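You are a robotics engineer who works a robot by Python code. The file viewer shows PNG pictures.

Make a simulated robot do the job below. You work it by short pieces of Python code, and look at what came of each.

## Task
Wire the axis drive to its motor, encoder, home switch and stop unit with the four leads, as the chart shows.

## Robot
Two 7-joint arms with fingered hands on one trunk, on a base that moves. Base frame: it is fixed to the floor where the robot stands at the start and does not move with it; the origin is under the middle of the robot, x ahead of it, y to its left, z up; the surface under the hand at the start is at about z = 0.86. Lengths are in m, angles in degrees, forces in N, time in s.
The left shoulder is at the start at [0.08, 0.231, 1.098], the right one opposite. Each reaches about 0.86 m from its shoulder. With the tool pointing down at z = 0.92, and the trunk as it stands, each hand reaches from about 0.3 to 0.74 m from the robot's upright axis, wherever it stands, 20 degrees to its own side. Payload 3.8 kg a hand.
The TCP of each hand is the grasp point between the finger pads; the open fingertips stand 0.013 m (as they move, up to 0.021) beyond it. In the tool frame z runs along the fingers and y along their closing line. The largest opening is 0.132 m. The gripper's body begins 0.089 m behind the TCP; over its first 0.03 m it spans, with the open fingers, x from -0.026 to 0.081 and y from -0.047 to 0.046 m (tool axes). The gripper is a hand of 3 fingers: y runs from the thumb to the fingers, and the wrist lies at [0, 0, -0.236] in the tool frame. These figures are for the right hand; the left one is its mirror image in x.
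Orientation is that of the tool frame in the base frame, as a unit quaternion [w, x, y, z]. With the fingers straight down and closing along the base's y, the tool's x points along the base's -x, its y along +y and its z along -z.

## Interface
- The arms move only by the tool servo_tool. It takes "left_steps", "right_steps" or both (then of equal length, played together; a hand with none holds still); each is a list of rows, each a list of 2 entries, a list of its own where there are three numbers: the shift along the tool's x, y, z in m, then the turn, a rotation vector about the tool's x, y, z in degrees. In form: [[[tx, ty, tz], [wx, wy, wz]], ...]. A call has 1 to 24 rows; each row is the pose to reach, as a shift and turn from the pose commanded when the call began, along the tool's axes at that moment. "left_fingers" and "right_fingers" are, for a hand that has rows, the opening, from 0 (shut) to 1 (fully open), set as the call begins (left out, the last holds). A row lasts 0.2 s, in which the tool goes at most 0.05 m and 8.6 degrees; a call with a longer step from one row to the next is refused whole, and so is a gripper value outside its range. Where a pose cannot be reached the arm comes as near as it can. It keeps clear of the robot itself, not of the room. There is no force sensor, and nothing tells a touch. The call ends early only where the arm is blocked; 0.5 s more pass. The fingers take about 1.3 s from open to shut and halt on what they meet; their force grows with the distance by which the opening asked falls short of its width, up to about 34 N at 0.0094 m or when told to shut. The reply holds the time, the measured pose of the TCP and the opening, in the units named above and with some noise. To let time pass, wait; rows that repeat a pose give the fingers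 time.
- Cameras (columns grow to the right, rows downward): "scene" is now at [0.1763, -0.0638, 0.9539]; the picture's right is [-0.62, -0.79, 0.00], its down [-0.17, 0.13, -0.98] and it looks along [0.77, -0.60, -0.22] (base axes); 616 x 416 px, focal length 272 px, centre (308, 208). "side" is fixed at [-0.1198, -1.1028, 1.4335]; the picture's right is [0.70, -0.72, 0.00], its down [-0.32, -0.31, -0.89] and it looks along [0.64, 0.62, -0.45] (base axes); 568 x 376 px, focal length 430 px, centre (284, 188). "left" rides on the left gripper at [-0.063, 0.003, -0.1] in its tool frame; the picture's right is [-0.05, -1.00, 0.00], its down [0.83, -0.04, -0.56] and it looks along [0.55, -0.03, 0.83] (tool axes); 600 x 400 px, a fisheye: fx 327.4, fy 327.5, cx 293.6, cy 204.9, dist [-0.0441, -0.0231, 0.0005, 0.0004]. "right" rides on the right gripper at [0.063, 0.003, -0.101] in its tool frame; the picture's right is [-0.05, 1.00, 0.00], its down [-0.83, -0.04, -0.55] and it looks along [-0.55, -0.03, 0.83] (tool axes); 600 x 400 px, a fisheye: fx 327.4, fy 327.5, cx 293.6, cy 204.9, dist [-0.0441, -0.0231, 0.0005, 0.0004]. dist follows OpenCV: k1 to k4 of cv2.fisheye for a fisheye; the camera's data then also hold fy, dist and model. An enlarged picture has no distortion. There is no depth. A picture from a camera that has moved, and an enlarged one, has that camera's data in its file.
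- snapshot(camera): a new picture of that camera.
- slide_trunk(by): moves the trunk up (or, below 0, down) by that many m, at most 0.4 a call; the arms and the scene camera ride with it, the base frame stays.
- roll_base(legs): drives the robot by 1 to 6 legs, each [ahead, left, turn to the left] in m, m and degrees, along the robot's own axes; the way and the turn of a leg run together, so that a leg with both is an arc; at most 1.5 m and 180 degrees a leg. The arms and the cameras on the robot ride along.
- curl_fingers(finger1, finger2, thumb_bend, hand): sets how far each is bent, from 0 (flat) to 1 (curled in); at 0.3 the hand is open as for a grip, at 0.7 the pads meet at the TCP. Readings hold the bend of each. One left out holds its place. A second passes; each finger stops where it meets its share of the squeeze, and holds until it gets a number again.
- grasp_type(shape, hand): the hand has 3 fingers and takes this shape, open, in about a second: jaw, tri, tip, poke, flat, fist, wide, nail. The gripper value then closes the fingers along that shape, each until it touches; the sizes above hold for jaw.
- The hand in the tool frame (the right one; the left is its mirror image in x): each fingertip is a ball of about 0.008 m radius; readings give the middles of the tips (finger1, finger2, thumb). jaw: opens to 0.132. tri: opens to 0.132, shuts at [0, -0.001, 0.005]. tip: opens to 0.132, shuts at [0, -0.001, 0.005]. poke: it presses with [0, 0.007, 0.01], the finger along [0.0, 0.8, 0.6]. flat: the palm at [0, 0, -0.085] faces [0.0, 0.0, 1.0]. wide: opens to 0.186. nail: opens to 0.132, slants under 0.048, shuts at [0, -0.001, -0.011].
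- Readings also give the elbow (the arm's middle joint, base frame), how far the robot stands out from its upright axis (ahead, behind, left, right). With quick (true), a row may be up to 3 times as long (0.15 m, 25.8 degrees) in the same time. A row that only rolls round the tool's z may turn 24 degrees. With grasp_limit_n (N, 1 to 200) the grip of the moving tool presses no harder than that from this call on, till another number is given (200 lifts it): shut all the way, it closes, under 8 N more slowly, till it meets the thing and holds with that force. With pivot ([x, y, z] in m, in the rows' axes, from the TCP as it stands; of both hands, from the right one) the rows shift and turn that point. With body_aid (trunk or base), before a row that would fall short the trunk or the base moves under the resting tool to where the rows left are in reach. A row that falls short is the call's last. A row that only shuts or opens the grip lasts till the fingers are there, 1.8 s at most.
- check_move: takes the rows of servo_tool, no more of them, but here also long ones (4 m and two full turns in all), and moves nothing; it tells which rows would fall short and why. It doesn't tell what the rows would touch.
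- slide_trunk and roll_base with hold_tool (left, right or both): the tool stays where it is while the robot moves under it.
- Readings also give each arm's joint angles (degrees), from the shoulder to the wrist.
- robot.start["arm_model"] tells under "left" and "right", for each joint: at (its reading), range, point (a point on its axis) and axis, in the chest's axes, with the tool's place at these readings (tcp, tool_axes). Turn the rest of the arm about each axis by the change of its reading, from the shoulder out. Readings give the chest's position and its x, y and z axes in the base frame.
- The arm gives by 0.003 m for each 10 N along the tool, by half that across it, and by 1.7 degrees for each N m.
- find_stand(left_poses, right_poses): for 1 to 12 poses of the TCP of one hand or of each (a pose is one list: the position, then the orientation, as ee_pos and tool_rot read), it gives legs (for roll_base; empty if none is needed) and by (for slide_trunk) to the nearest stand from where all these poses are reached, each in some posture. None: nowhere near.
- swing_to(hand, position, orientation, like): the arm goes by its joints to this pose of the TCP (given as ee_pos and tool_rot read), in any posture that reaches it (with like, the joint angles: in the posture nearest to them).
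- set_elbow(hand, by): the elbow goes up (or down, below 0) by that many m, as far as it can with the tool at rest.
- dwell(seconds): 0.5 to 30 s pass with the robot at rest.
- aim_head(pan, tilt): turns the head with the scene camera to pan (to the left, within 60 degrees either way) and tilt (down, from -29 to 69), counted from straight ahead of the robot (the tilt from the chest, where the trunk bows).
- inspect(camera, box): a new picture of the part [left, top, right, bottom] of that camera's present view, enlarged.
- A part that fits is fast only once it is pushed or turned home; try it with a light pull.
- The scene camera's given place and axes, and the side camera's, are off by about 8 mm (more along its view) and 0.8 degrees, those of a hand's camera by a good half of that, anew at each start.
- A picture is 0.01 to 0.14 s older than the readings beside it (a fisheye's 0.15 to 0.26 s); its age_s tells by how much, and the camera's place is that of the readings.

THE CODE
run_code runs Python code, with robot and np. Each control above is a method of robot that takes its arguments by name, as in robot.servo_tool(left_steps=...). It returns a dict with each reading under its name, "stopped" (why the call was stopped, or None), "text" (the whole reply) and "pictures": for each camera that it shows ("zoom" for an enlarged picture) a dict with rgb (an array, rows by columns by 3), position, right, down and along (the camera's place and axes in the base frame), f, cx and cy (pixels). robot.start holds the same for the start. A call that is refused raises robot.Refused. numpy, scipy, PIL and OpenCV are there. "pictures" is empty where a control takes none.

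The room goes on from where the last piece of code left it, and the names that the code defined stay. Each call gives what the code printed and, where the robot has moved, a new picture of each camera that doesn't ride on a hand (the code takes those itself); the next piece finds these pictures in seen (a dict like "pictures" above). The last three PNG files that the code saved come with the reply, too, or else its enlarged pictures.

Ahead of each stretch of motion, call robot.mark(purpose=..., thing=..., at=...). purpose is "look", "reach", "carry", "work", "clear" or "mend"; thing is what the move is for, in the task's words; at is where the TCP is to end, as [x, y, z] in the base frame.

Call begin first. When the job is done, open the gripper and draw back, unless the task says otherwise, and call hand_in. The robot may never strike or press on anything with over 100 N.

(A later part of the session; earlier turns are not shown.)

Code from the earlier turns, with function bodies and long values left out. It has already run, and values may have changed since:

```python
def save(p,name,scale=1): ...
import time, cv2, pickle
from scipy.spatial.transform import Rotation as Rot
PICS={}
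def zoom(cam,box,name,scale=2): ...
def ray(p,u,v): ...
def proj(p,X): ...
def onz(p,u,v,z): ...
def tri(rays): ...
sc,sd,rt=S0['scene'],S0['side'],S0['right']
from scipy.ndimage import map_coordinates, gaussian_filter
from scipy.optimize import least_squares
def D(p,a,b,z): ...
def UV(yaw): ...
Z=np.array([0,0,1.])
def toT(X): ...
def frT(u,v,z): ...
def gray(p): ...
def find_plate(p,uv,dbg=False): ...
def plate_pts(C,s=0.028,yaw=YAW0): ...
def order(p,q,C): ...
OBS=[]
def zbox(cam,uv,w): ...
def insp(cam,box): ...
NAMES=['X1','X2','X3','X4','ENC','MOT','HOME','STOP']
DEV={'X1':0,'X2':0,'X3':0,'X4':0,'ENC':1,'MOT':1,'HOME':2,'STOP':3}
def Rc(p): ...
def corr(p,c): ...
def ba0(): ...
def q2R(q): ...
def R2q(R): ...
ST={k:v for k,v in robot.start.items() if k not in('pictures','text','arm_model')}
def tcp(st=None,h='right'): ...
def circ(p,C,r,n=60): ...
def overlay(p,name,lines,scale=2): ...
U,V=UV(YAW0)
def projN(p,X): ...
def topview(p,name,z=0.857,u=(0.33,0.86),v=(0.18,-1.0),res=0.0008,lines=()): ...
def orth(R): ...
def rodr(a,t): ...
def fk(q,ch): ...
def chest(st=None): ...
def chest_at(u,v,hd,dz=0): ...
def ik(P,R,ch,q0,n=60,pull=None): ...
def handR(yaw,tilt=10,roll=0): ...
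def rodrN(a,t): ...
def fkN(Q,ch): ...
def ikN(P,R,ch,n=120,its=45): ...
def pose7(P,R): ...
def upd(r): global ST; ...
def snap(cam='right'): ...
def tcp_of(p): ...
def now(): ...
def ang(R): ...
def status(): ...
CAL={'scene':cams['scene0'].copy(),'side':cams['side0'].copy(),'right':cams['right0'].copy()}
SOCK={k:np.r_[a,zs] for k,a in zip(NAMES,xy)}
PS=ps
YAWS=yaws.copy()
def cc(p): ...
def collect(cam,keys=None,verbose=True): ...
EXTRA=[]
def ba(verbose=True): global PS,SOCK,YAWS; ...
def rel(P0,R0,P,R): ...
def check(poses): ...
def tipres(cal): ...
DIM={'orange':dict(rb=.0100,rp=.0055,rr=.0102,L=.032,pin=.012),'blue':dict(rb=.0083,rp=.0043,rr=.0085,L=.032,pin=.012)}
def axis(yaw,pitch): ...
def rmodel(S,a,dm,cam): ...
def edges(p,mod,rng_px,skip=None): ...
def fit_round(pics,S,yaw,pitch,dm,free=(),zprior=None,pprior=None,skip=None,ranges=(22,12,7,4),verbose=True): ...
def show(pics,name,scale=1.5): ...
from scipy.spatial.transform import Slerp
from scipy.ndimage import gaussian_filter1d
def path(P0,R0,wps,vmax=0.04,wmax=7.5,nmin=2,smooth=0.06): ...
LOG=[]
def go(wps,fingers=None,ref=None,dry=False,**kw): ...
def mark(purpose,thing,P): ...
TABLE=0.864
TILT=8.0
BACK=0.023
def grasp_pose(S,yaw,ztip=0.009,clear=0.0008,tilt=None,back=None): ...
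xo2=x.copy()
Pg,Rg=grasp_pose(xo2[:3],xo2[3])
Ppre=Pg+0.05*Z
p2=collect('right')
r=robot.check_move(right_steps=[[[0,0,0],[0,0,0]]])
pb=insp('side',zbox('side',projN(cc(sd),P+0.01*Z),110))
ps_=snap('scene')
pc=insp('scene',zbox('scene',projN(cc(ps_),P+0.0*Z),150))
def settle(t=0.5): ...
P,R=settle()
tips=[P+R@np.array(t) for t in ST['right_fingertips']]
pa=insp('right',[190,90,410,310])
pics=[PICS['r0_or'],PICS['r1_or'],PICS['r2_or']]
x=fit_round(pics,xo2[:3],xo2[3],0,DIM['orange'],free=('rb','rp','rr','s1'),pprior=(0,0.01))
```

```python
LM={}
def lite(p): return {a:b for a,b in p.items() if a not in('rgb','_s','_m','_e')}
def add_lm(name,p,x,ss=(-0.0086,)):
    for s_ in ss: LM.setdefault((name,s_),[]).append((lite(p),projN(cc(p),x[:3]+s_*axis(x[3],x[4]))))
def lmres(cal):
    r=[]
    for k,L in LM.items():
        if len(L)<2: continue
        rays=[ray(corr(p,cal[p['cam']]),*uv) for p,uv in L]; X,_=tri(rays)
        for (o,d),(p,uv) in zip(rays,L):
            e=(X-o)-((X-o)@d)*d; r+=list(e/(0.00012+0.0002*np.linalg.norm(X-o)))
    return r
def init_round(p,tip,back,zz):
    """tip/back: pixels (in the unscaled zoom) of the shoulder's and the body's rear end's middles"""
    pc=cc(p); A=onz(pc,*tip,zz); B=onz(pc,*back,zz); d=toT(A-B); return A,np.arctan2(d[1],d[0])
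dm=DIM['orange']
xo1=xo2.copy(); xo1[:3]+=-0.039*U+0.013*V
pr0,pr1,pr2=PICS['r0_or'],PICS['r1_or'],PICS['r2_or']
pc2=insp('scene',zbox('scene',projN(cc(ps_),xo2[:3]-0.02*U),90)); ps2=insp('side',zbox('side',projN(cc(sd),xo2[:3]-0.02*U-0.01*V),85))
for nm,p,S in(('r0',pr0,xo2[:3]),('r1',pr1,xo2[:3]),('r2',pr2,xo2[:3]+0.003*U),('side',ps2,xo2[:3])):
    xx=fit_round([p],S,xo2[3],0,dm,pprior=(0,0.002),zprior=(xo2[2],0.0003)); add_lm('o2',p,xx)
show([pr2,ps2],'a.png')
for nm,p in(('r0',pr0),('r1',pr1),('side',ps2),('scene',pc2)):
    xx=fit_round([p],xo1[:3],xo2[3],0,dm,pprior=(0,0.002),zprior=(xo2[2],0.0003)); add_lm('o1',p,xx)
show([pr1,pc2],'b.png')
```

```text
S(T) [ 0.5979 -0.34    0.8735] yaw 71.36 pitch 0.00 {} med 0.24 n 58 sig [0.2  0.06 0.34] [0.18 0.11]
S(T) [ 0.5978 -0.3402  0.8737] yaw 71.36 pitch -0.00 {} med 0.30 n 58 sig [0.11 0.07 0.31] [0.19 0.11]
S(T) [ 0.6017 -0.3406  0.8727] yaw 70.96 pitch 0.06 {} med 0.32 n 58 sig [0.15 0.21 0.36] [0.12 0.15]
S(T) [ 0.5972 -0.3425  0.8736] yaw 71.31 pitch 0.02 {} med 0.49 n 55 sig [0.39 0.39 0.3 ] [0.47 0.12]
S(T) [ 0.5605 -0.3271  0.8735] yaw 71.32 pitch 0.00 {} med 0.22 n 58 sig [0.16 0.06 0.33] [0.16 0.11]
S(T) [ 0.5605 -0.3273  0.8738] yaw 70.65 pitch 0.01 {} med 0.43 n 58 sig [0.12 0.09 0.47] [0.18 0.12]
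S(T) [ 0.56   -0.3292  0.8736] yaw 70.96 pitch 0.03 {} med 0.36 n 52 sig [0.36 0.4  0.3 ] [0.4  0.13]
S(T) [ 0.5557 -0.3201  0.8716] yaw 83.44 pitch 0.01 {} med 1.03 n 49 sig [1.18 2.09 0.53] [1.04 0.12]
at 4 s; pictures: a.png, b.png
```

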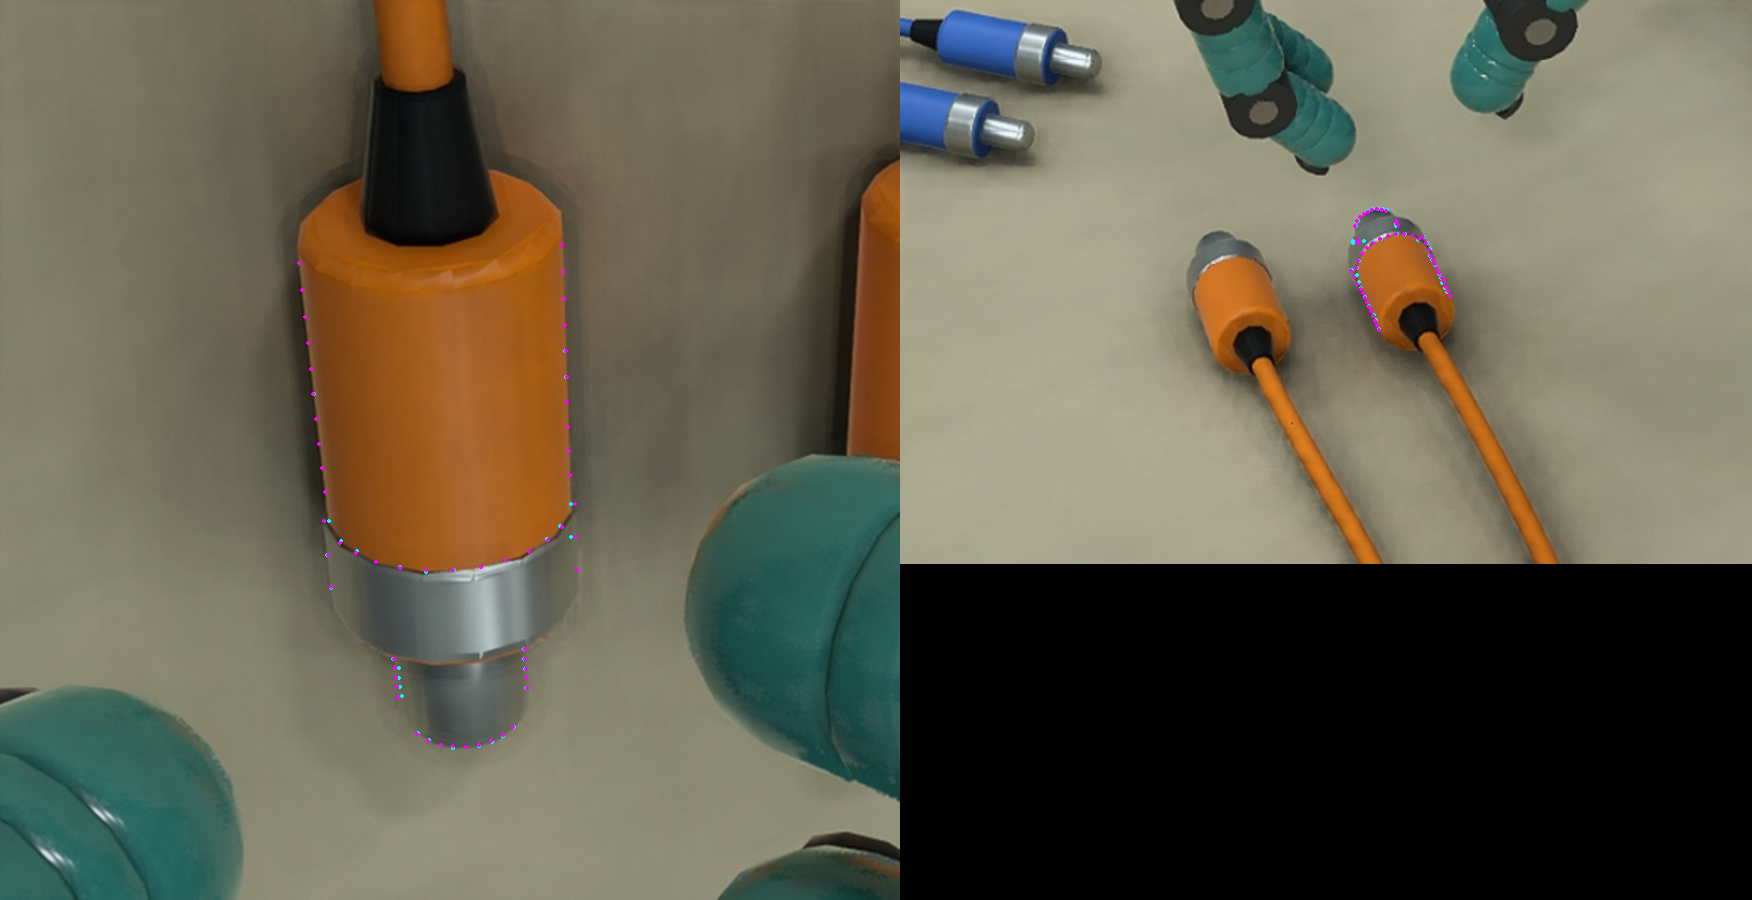

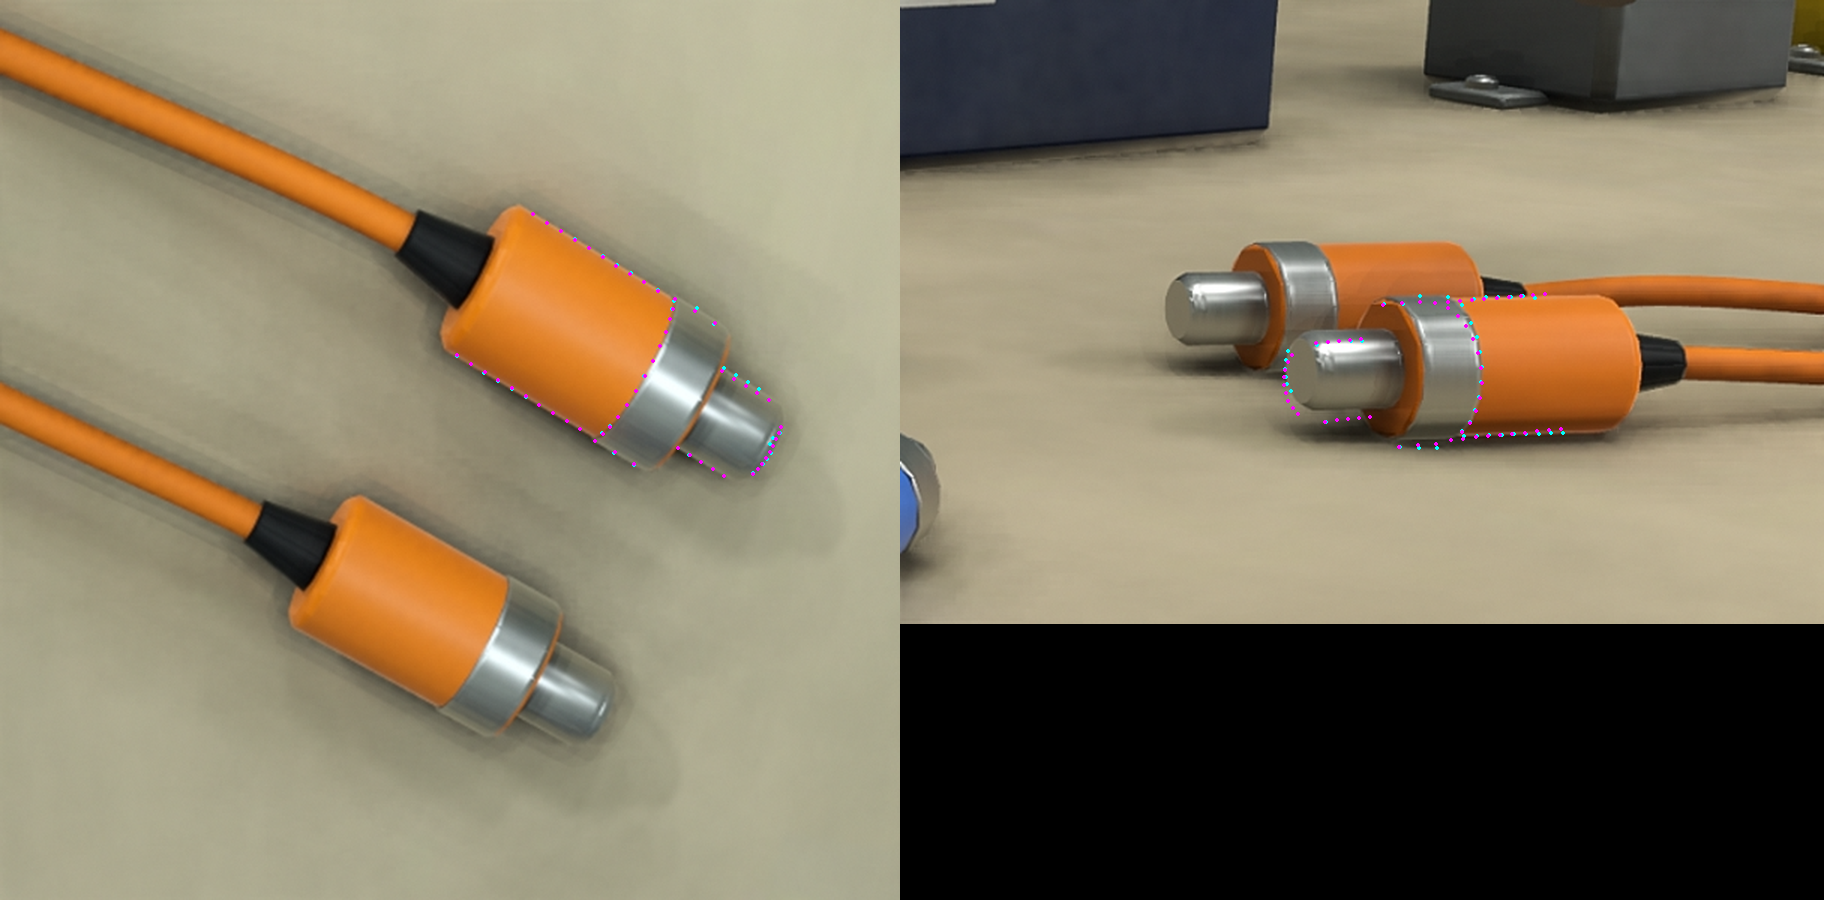

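```python
def fit_round(pics,S,yaw,pitch,dm,free=(),zprior=None,pprior=None,yprior=None,skip=None,ranges=(22,12,7,4),verbose=True):
    dm=dict(dm); x=np.r_[S,yaw,pitch,[dm[k] for k in free]]
    def model(x,p):
        d=dict(dm); d.update(zip(free,x[5:])); return rmodel(x[:3],axis(x[3],x[4]),d,p['_c']['position'])
    for p in pics: p['_c']=lite(cc(p)); p['_c'].pop('_c',None)
    pcs=[p['_c'] for p in pics]
    for rg in ranges:
        Es=[edges(p,model(x,p),rg,skip) for p in pics]
        def res(x):
            r=[]
            for p,pc,E in zip(pics,pcs,Es):
                if not E: continue
                m=model(x,p); uv=projN(pc,np.array([m[i][0] for i,_,_ in E])); r+=list(((uv-np.array([e[1] for e in E]))*np.array([e[2] for e in E])).sum(1))
            for i,pr in((2,zprior),(3,yprior),(4,pprior)):
                if pr: r+=[(x[i]-pr[0])/pr[1]/3]*9
            return np.array(r)
        s=least_squares(res,x,x_scale=np.r_[[1e-4]*3,1e-2,1e-2,[1e-4]*len(free)],loss='cauchy',f_scale=max(1,rg/5),max_nfev=30); x=s.x
    sg=np.sqrt(np.diag(np.linalg.pinv(s.jac.T@s.jac)))
    if verbose: print('S(T)',toT(x[:3]),'yaw %.2f pitch %.2f'%tuple(np.degrees(x[3:5])),dict(zip(free,np.round(x[5:]*1000,2).tolist())),'med %.2f n %d'%(np.median(np.abs(s.fun)),len(s.fun)),'sig',np.round(sg[:3]*1000,2),np.round(np.degrees(sg[3:5]),2))
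    for p,E in zip(pics,Es): p['_m']=projN(p['_c'],np.array([m[0] for m in model(x,p)])); p['_e']=np.array([e[1] for e in E])
    return x
LM[('o1',-0.0086)].pop()
xx=fit_round([pc2],frT(.5605,-.327,.872),np.radians(71),0,dm,pprior=(0,0.002),yprior=(np.radians(71),0.003),ranges=(14,10,7,4)); add_lm('o1',pc2,xx)
def add_plate(cam,k,w=None,view=None):
    p0=snap(cam); e=projN(cc(p0),plate_pts(SOCK[k],PS)); w=w or max(70,1.8*np.ptp(e,axis=0).max())
    p=insp(cam,zbox(cam,e.mean(0),w)); ez=projN(cc(p),plate_pts(SOCK[k],PS)); f=find_plate(p,ez.mean(0)); p['_m']=ez
    if f is not None:
        q=order(cc(p),f[0],SOCK[k]); p['_e']=q; print(k,np.round(q-ez,1).ravel())
        if view: OBS.append(dict(p=lite(p),k=k,q=q,cam=cam,view=view))
    else: print(k,'not found')
    return p
pp=[add_plate('right',k,view='r2') for k in('X3','ENC')]
show(pp+[pc2],'a.png',1)
```

```text
S(T) [ 0.557  -0.3224  0.8723] yaw 70.95 pitch 0.09 {} med 0.23 n 72 sig [0.63 1.1  0.29] [0.17 0.12]
X3 not found
ENC [ -7.1 -13.  -10.2 -13.5  -9.8  -4.5  -7.   -4.3]
at 4 s; pictures: a.png
```

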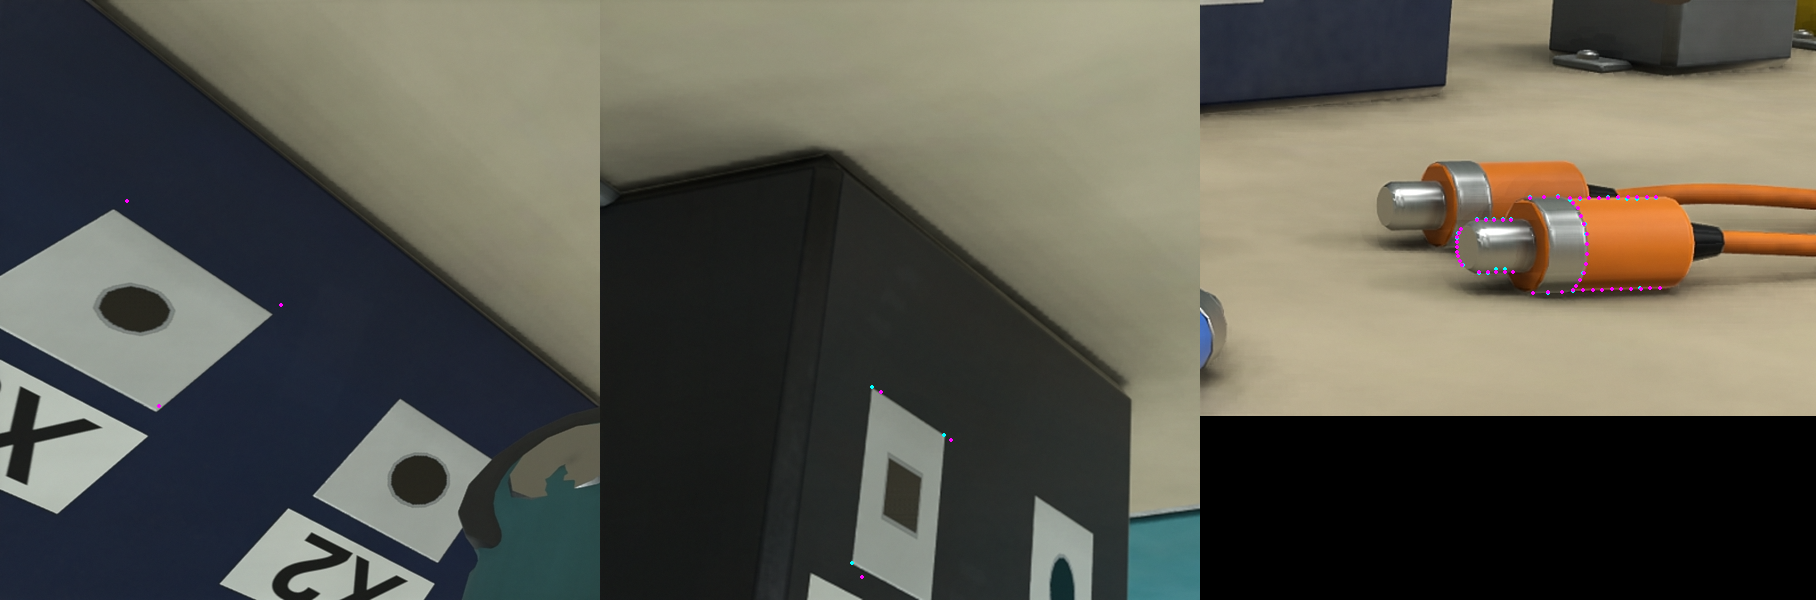

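```python
HOLES=[]
def hole(p,uv,rad):
    g=gaussian_filter(p['rgb'].astype(float).min(2),0.7); u,v=int(uv[0]),int(uv[1]); lo=g[v,u]; 
    hi=np.percentile(g[max(v-rad,0):v+rad,max(u-rad,0):u+rad],85); n,lab=cv2.connectedComponents((g<(lo+hi)/2).astype(np.uint8))
    ys,xs=np.nonzero(lab==lab[v,u]); return np.array([xs.mean(),ys.mean()]),len(xs)
for k,uv in(('X3',(135,308)),('X2',(419,480))):
    c,n=hole(pp[0],uv,50); print(c,n); HOLES.append((lite(pp[0]),k,c))
def ba(verbose=True):
    global SOCK,PS,YAWS
    views=sorted({o['view'] for o in OBS if o['cam']!='side'}); cn=['scene','side','right']
    def unpack(x):
        return {g:x[6*i:6*i+6] for i,g in enumerate(cn)},x[18:34].reshape(8,2),x[34],x[35],x[36:40],{v:x[40+6*i:46+6*i] for i,v in enumerate(views)}
    pre=[(orth(Rc(o['p'])),np.array(o['p']['position'])) for o in OBS]; memo={}
    def res(x):
        cal,xy,z,s,yaws,vw=unpack(x); r=[]; cache={}
        for o,(R,t) in zip(OBS,pre):
            i=NAMES.index(o['k']); key=o['view']
            if key not in cache:
                c=cal[o['cam']]+vw.get(key,0); cache[key]=(c[:3],Rot.from_rotvec(c[3:]).as_matrix())
            dt,dR=cache[key]; p=o['p']; P=(plate_pts(np.r_[xy[i],z],s,yaws[DEV[o['k']]])-t-R@dt)@(R@dR)
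            uv=np.c_[p['cx']+p['f']*P[:,0]/P[:,2],p['cy']+p['f']*P[:,1]/P[:,2]]
            e=uv+-0.5-o['q']; m=e.mean(0); r+=list((e-m).ravel()/1.2)+list(m/0.5)
        for g,sg in(('scene',1),('side',1),('right',.9)):
            r+=list(cal[g][:3]/(np.array([.005,.005,.008])*sg))+list(cal[g][3:]/(np.radians(.7)*sg))
        for v in views: r+=list(vw[v][:3]/1.5e-4)+list(vw[v][3:]/np.radians(.04))
        n=UV(yaws[0])[0][:2]; r+=[(xy[i]-xy[0])@n/1e-4 for i in(1,2,3)]
        r.append((xy[5]-xy[4])@UV(yaws[1])[0][:2]/1e-4); r+=list((yaws[1:]-yaws[0])/np.radians(.3))
        for p,k,uv in HOLES: r+=list((proj(corr(p,cal[p['cam']]),np.r_[xy[NAMES.index(k)],z])-uv)/1.5)
        key=x[:18].tobytes()
        if key not in memo: memo[key]=[a for f in EXTRA for a in f(cal)]
        return np.array(r+memo[key])
    x0=np.r_[CAL['scene'],CAL['side'],CAL['right'],np.array([SOCK[k][:2] for k in NAMES]).ravel(),SOCK['X1'][2],PS,YAWS,np.zeros(6*len(views))]
    s=least_squares(res,x0,x_scale=1e-3,loss='soft_l1',f_scale=2,max_nfev=25); sg=unpack(np.sqrt(np.diag(np.linalg.inv(s.jac.T@s.jac))))
    cal,xy_,z,PS,YAWS,vw=unpack(s.x); CAL.update(cal); SOCK={k:np.r_[a,z] for k,a in zip(NAMES,xy_)}
    if verbose:
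        print('rms %.2f'%np.sqrt(np.mean(s.fun**2)),'plate %.4f'%PS,'yaws',np.degrees(YAWS),'z %.4f +- %.4f'%(z,sg[2]))
        for g in cn: print(' ',g,np.round(cal[g][:3]*1000,2),np.round(np.degrees(cal[g][3:]),2),'+-',np.round(sg[0][g][:3]*1000,2),np.round(np.degrees(sg[0][g][3:]),2))
        print(' ',{k:np.round(toT(v)[:2],4).tolist() for k,v in SOCK.items()})
        print('  view dev mm/deg',np.round(max(np.abs(v[:3]).max() for v in vw.values())*1000,2),np.round(np.degrees(max(np.abs(v[3:]).max() for v in vw.values())),3))
EXTRA[:]=[tipres,lmres]; ba(); print(np.round(np.array(tipres(CAL))*0.7,2)); print(np.round(lmres(CAL),1))
pics=[pr0,pr1,pr2]
xo2=fit_round(pics,frT(.601,-.3405,.873),xo2[3],0,dm,free=('rb','rp','rr','s1'),pprior=(0,0.01))
show(pics[1:],'a.png',1)
```

```text
[134.1546 308.6822] 2451
[418.4542 479.5116] 2195
rms 1.11 plate 0.0291 yaws [-12.3251 -12.0851 -12.3776 -12.4888] z 0.9118 +- 0.0006
  scene [ 3.46 -8.67  6.43] [ 0.2  -0.43 -0.34] +- [0.77 1.36 0.81] [0.15 0.1  0.07]
  side [ 5.25 -2.95 10.14] [0.16 0.25 0.3 ] +- [2.15 1.87 1.92] [0.09 0.11 0.12]
  right [ 1.74 -0.28  1.29] [ 0.37  0.16 -0.11] +- [0.32 0.33 0.46] [0.06 0.06 0.08]
  {'X1': [0.7681, -0.2901], 'X2': [0.7681, -0.35], 'X3': [0.7681, -0.4099], 'X4': [0.7681, -0.4698], 'ENC': [0.7685, -0.0663], 'MOT': [0.7682, 0.0058], 'HOME': [0.768, -0.6491], 'STOP': [0.768, -0.7884]}
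  view dev mm/deg 0.74 0.083
[ 0.63  0.56  0.55  0.63  0.59  0.65 -1.46 -1.74 -1.13 -0.35  0.19 -0.26 -0.07 -0.16 -0.17]
[-0.9 -0.3 -0.5  2.5 -0.1  0.7 -2.5  0.9 -0.5  0.2 -0.2  0.1 -1.1 -0.3 -0.5  1.5  0.1  0.3 -0.1  0.2  0.  -0.1 -0.1  0.2]
S(T) [ 0.6015 -0.3389  0.872 ] yaw 71.15 pitch 0.11 {'rb': 9.3, 'rp': 5.16, 'rr': 9.57, 's1': 8.88} med 0.48 n 170 sig [0.07 0.08 0.13] [0.1  0.35]
at 4 s; pictures: a.png
```

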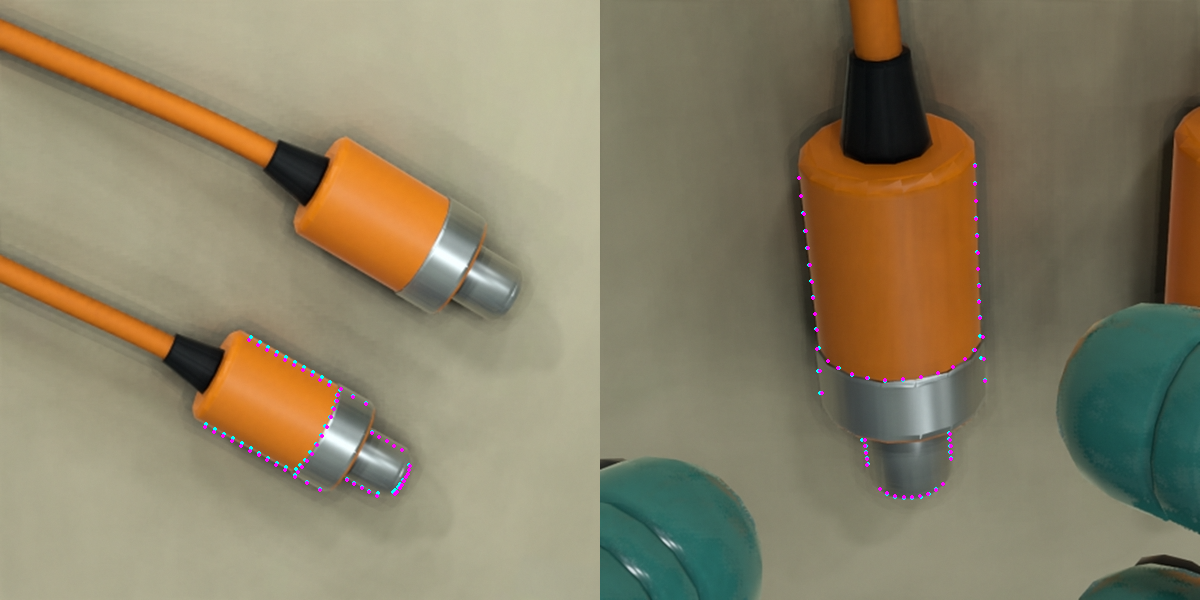

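```python
DIM['orange'].update(rb=.0093,rp=.0052,rr=.0096,s1=.0087)
TABLE=0.862
def grasp_pose(S,yaw,roll=0,shift=0,half=0.021,clear=0.0015,tilt=None,back=None):
    """middle of the tips `back` behind the shoulder, shifted toward the fingers' side by `shift`; lowest tip `clear` over the table"""
    tilt=TILT if tilt is None else tilt; back=BACK if back is None else back
    R=handR(np.degrees(yaw),tilt,roll); a=axis(yaw,0); M=S-back*a+shift*np.cross(Z,a)
    P=M-R@np.array([0,-0.0006,0.0046]); tp=np.array([[.012,half,.005],[-.012,half,.005],[0,-half-.001,.0041]])@R.T
    P[2]=TABLE+0.008+clear-tp[:,2].min(); return P,R
Pg,Rg=grasp_pose(xo2[:3],xo2[3],roll=8,shift=-0.0015); print(toT(Pg))
mark('reach','orange lead, first plug',Pg)
go([(Pg+0.012*Z,Rg),(Pg,Rg)],vmax=0.02)
P,R=now()
pa=insp('right',[205,110,385,290]); 
x=fit_round([pa],xo2[:3],xo2[3],0,dm,pprior=(0,0.003),zprior=(.872,.0005))
tips=[P+R@np.array(t) for t in ST['right_fingertips']]; print([toT(t) for t in tips])
pc=insp('scene',zbox('scene',projN(cc(snap('scene')),P),100)); pb=insp('side',zbox('side',projN(cc(sd),P),80))
show([pa],'a.png',1.6); show([pc,pb],'b.png',1.5)
```

```text
[ 0.5954 -0.3618  0.8786]
t 5.7 tcp(T) [ 0.595  -0.3612  0.8776] yaw/tilt/roll [71.22  7.87  7.97] w 0.0262 q [58.5, 114.0, -43.0, 102.9, -59.7, 75.9, 41.3] elbow [ 0.3408 -0.5013  1.1774]
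  off target (mm, T) [-0.35  0.55 -1.  ] deg [-0.13  0.04  0.09] tips [[0.0118, 0.0206, 0.005], [-0.0114, 0.0212, 0.0051], [-0.0006, -0.0221, 0.0041]]
S(T) [ 0.6013 -0.3399  0.8699] yaw 70.75 pitch 0.19 {} med 0.40 n 73 sig [0.15 0.29 0.29] [0.15 0.17]
[array([ 0.5713, -0.3648,  0.8739]), array([ 0.5785, -0.343 ,  0.8771]), array([ 0.6156, -0.367 ,  0.8706])]
at 6 s; pictures: scene, side, a.png, b.png
```

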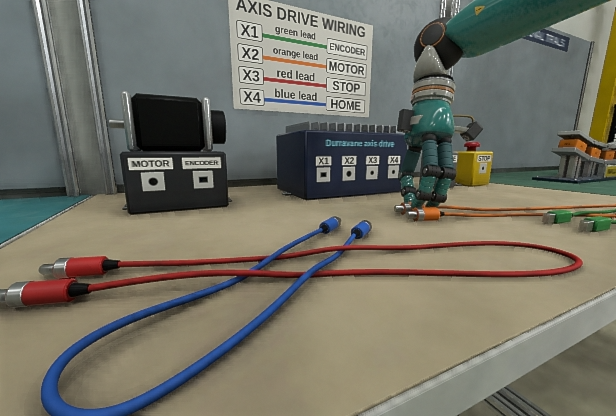

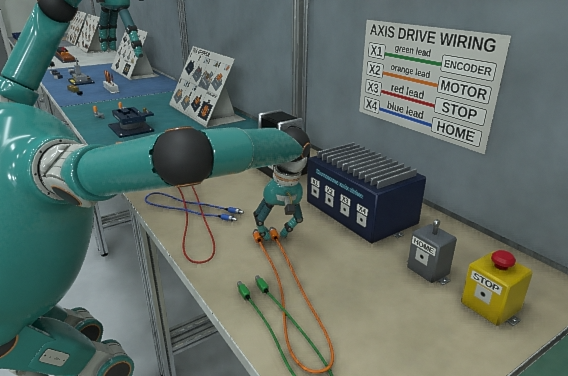

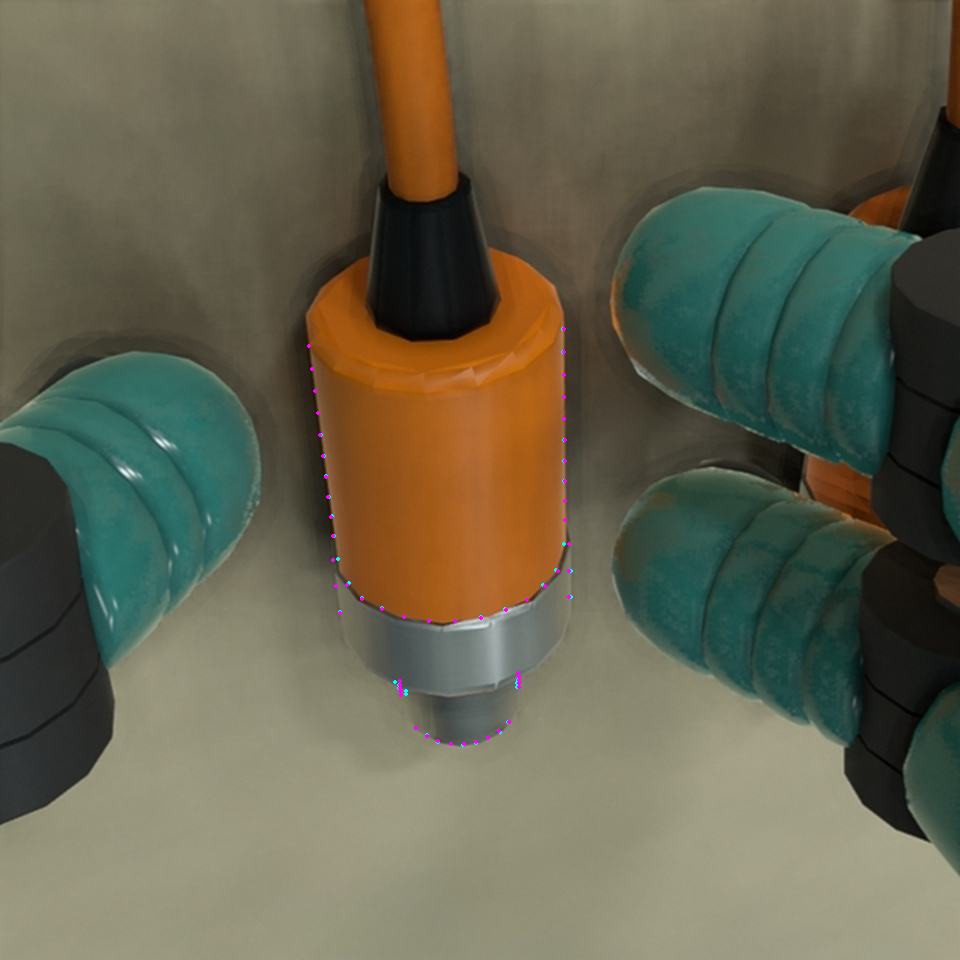

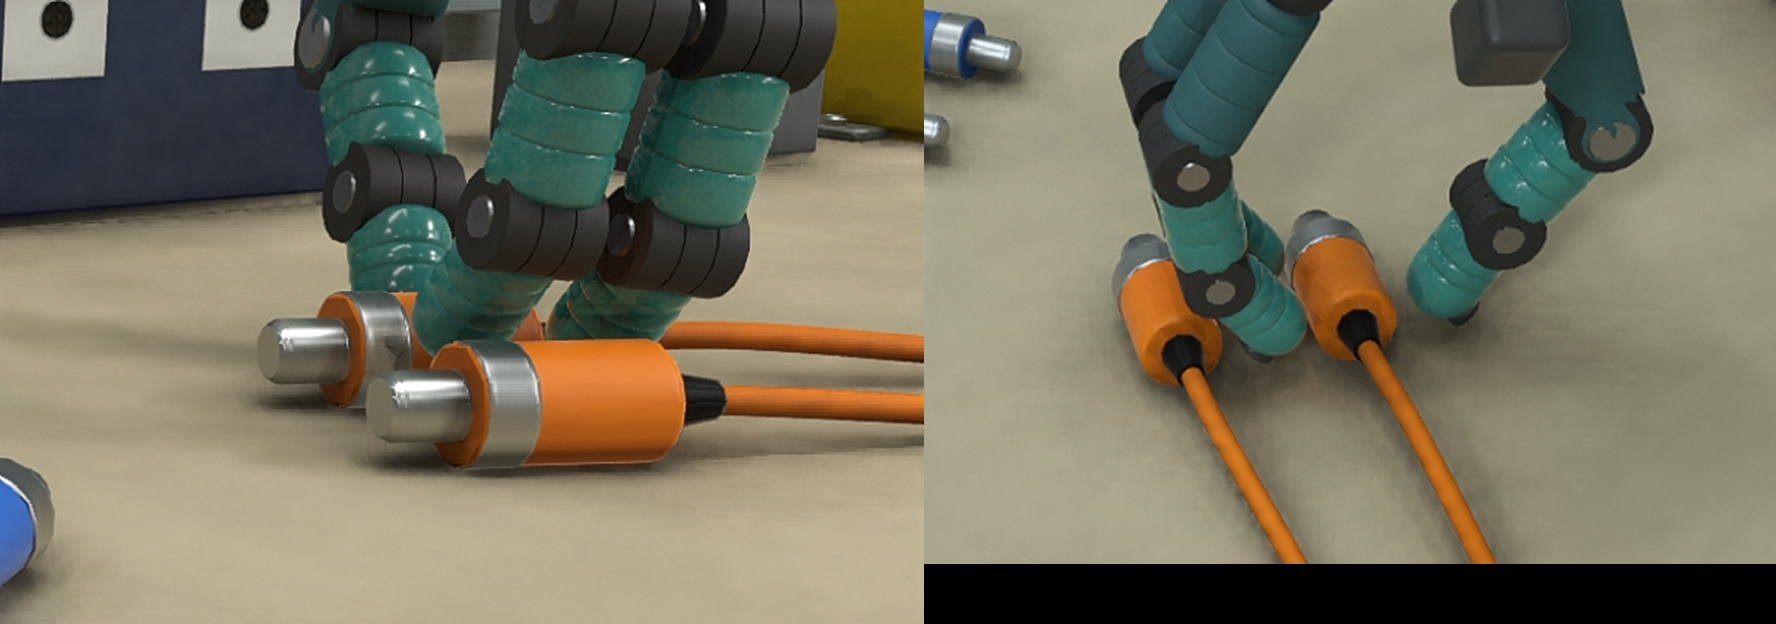

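```python
def grip(w,**kw):
    r=upd(robot.servo_tool(right_steps=[[[0,0,0],[0,0,0]]],right_fingers=float(w),**kw)); LOG.append(r['text']); P,R=status(); print('  tips',ST['right_fingertips'],ST['right_bend']); return P,R
P,R=grip(0)
def look_hand(x0,dm,**kw):
    pa=insp('right',[215,125,375,285]); x=fit_round([pa],x0[:3],x0[3],x0[4],dm,**kw); return pa,x
pa,x=look_hand(xo2,dm,pprior=(0,0.02))
print('in tool',R.T@(x[:3]-P),R.T@axis(x[3],x[4]))
pc=insp('scene',zbox('scene',projN(cc(snap('scene')),P),100)); pb=insp('side',zbox('side',projN(cc(sd),P),80))
show([pa],'a.png',1.6); show([pc,pb],'b.png',1.5)
```

```text
t 6.9 tcp(T) [ 0.5949 -0.3612  0.8777] yaw/tilt/roll [71.23  7.88  7.95] w 0.0129 q [58.5, 114.0, -43.0, 102.9, -59.7, 75.8, 41.2] elbow [ 0.3408 -0.5013  1.1774]
  tips [[0.0117, 0.0123, 0.0041], [-0.0115, 0.012, 0.0036], [-0.0001, -0.0124, 0.0029]] [0.68, 0.68, 0.66]
S(T) [ 0.601  -0.342   0.8731] yaw 71.73 pitch -0.38 {} med 0.27 n 35 sig [0.28 0.59 0.56] [0.22 0.41]
in tool [-0.0193 -0.0002  0.0073] [-0.9894  0.0077  0.1448]
at 7 s; pictures: scene, side, a.png, b.png
```

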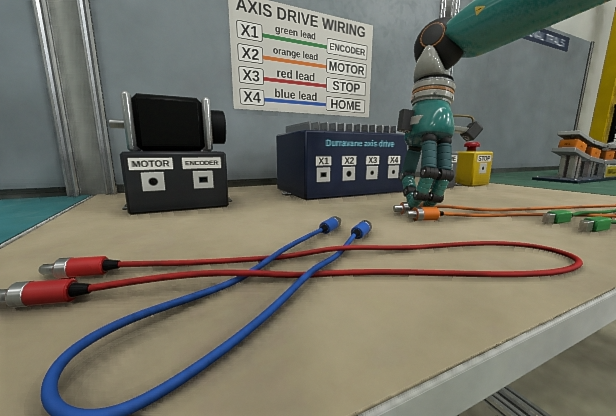

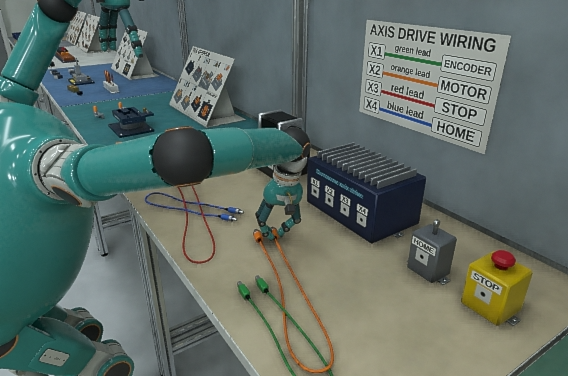

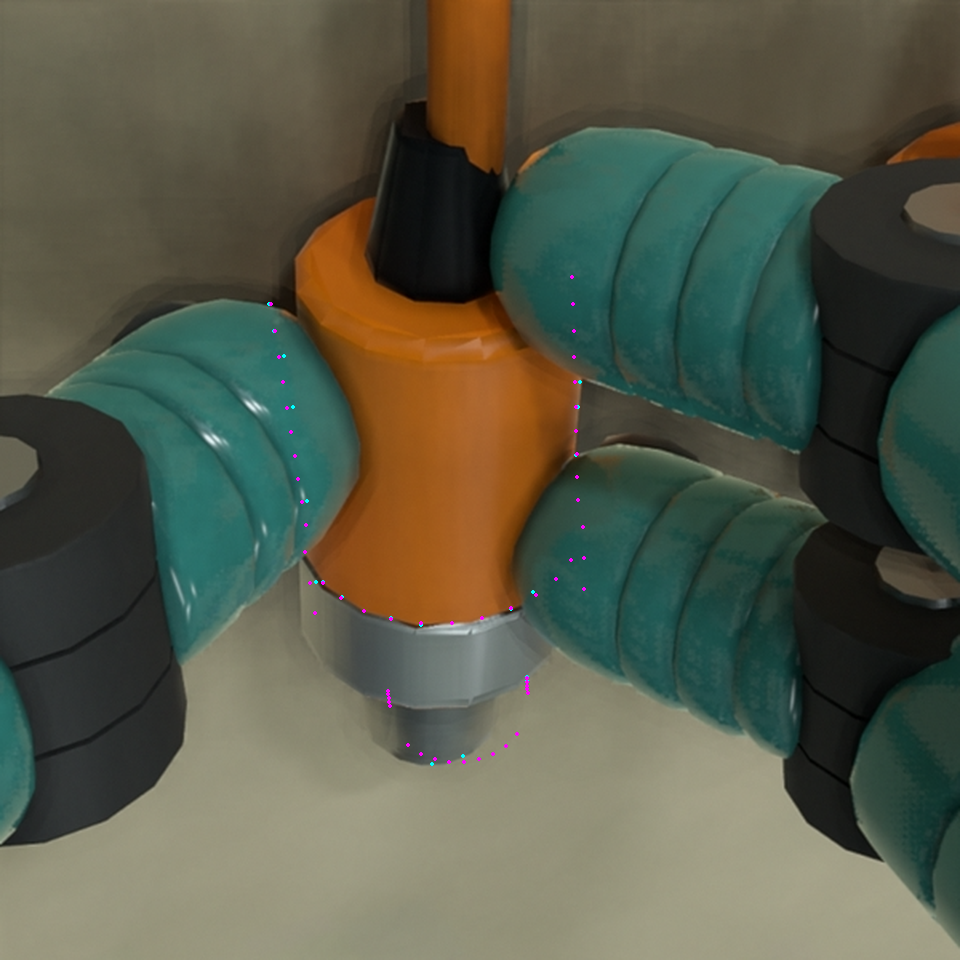

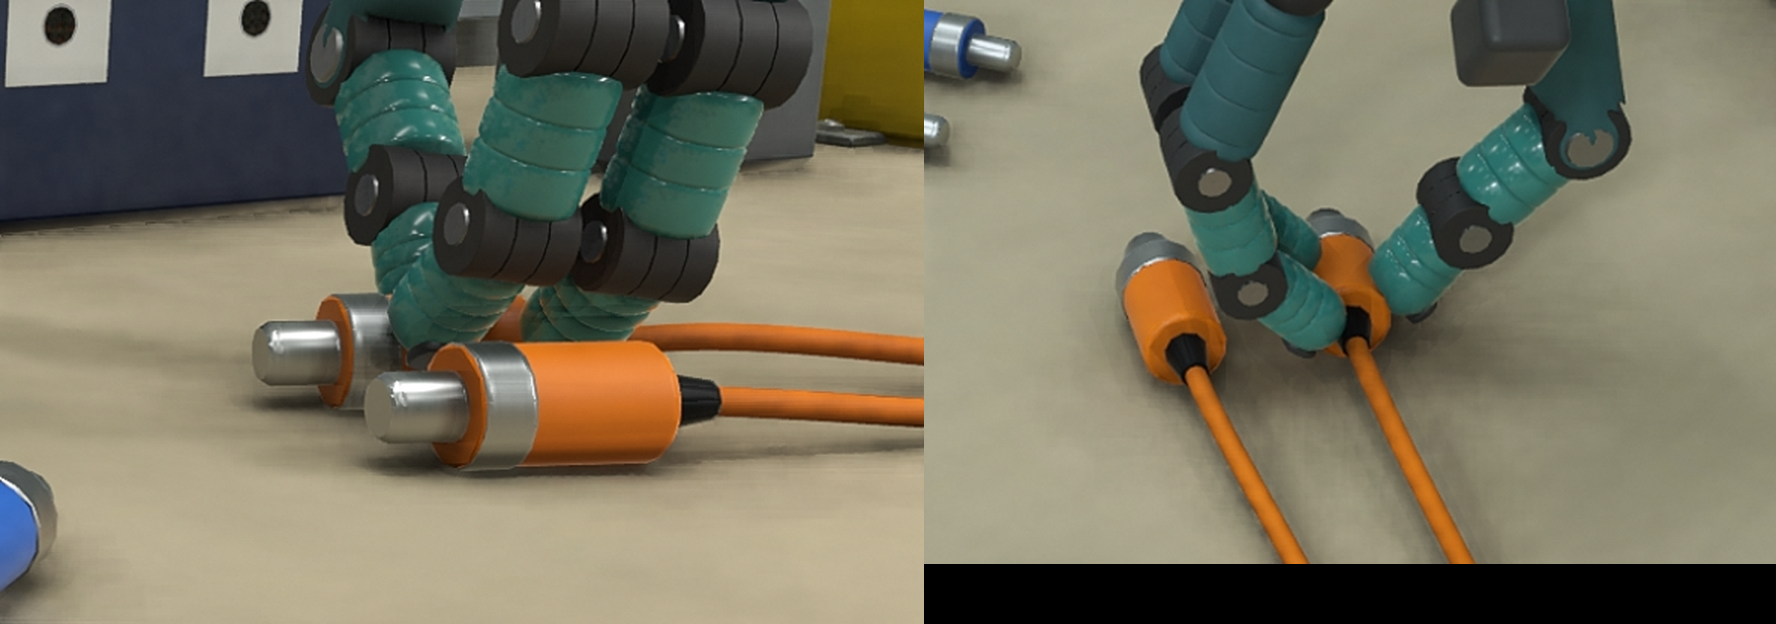

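```python
from scipy.ndimage import binary_dilation, binary_opening
def tealmask(p):
    if '_t' not in p:
        im=gaussian_filter(p['rgb'].astype(float),(1,1,0)); r,g,b=im[...,0],im[...,1],im[...,2]
        m=(g>1.35*r+4)&(b>1.25*r+3)&(b>0.72*g)&(b<1.22*g); m=binary_opening(m,iterations=2); p['_t']=binary_dilation(m,iterations=max(3,int(p['f']/250 if p['cam']=='right' else 3)))
    return p['_t']
def skipf(p,X,tag):
    u,v=projN(p['_c'],X); m=tealmask(p); H,W=m.shape
    return not(0<=u<W and 0<=v<H) or m[int(v),int(u)]
def lite(p): return {a:b for a,b in p.items() if a!='rgb' and a[0]!='_'}
_rm=rmodel
def rmodel(S,a,dm,cam):
    out=_rm(S,a,dm,cam); e=cam-S; e0=e-(e@a)*a; n1=e0/np.linalg.norm(e0); n2=np.cross(a,n1); L=dm['L']
    if e@a<-L-0.01:   # seen from behind: the boot's foot and the ring's front rim
        for t in np.radians(np.linspace(-60,60,7)):
            w=np.cos(t)*n1+np.sin(t)*n2; out.append((S-L*a+dm.get('rboot',.0044)*w,np.cross(a,w),w,'boot'))
        for t in np.radians(np.linspace(-35,35,7)):
            w=np.cos(t)*n1+np.sin(t)*n2; out.append((S-dm.get('s0',.0012)*a+dm['rr']*w,np.cross(a,w),a,'rim'))
        for t in np.radians([105,120,135,150,-105,-120,-135,-150]):
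            w=np.cos(t)*n1+np.sin(t)*n2; out.append((S-(L-dm.get('s2',.0006))*a+(dm['rb']-.0005)*w,np.cross(a,w),w-a,'body'))
    return out
DIM['orange'].update(L=.031,rboot=.0044,s0=.0012,s2=.0006)
xx=fit_round([pr0,pr1,pr2,ps2],xo2[:3],xo2[3],0,DIM['orange'],free=('L','rboot','s0','pin','s1'),pprior=(0,0.003),skip=skipf)
show([pr2],'b.png',1.5)
```

```text
S(T) [ 0.2342 -1.4062  0.874 ] yaw 71.01 pitch -0.08 {'L': -1096.33, 'rboot': 5.08, 's0': -1127.67, 'pin': 1140.5, 's1': -1119.58} med 0.68 n 192 sig [ 84.41 139.76   2.07] [0.04 0.11]
at 7 s; pictures: b.png
```

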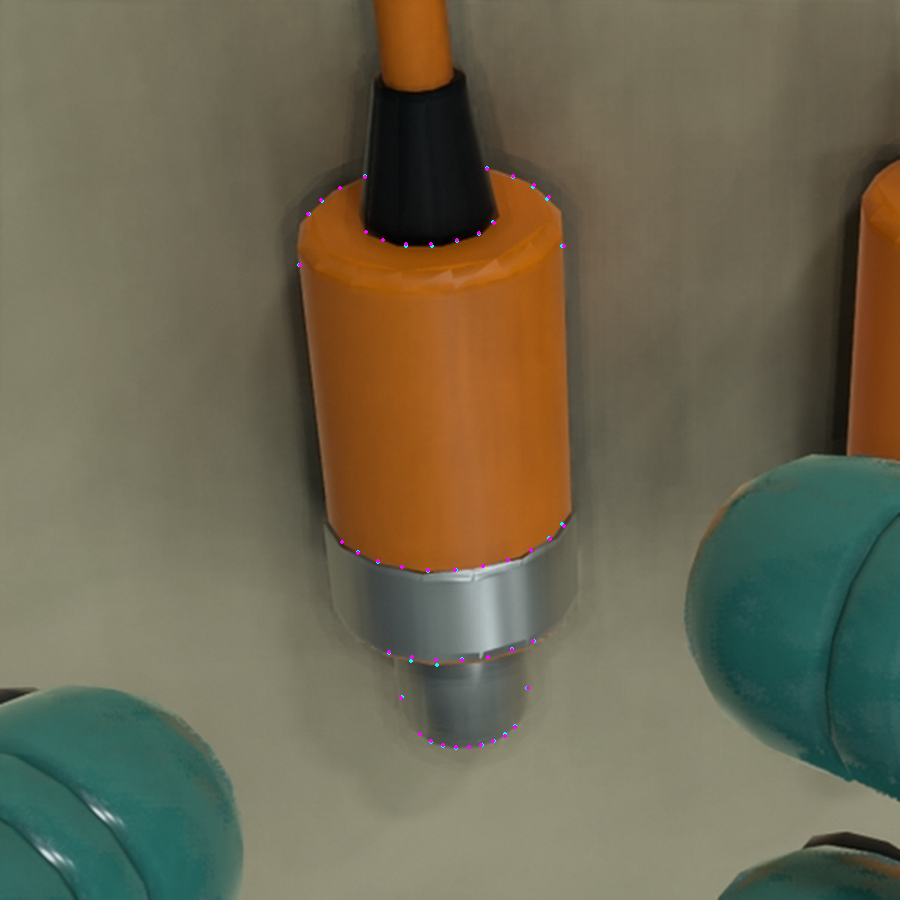

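```python
DIM['orange'].update(L=.0321,rboot=.005,s0=.0008,s1=.0089,pin=.012); dm=DIM['orange']
x=fit_round([pa],frT(.6025,-.3405,.872),np.radians(66),0,dm,pprior=(0,0.03),skip=skipf)
print('in tool',R.T@(x[:3]-P),R.T@axis(x[3],x[4]))
x2=fit_round([pa,pc,pb],x[:3],x[3],x[4],dm,skip=skipf,ranges=(10,7,4))
print('in tool',R.T@(x2[:3]-P),R.T@axis(x2[3],x2[4]))
show([pa],'a.png',1.6); show([pc,pb],'b.png',1.5)
```

```text
S(T) [ 0.6032 -0.3393  0.8701] yaw 66.22 pitch -0.42 {} med 0.24 n 59 sig [0.12 0.21 0.22] [0.13 0.21]
in tool [-0.0222 -0.0018  0.0105] [-0.9874 -0.0875  0.1319]
S(T) [ 0.6031 -0.3398  0.8706] yaw 66.27 pitch -0.78 {} med 0.98 n 97 sig [0.06 0.1  0.1 ] [0.13 0.16]
in tool [-0.0218 -0.0018  0.01  ] [-0.9865 -0.0876  0.1381]
at 7 s; pictures: a.png, b.png
```

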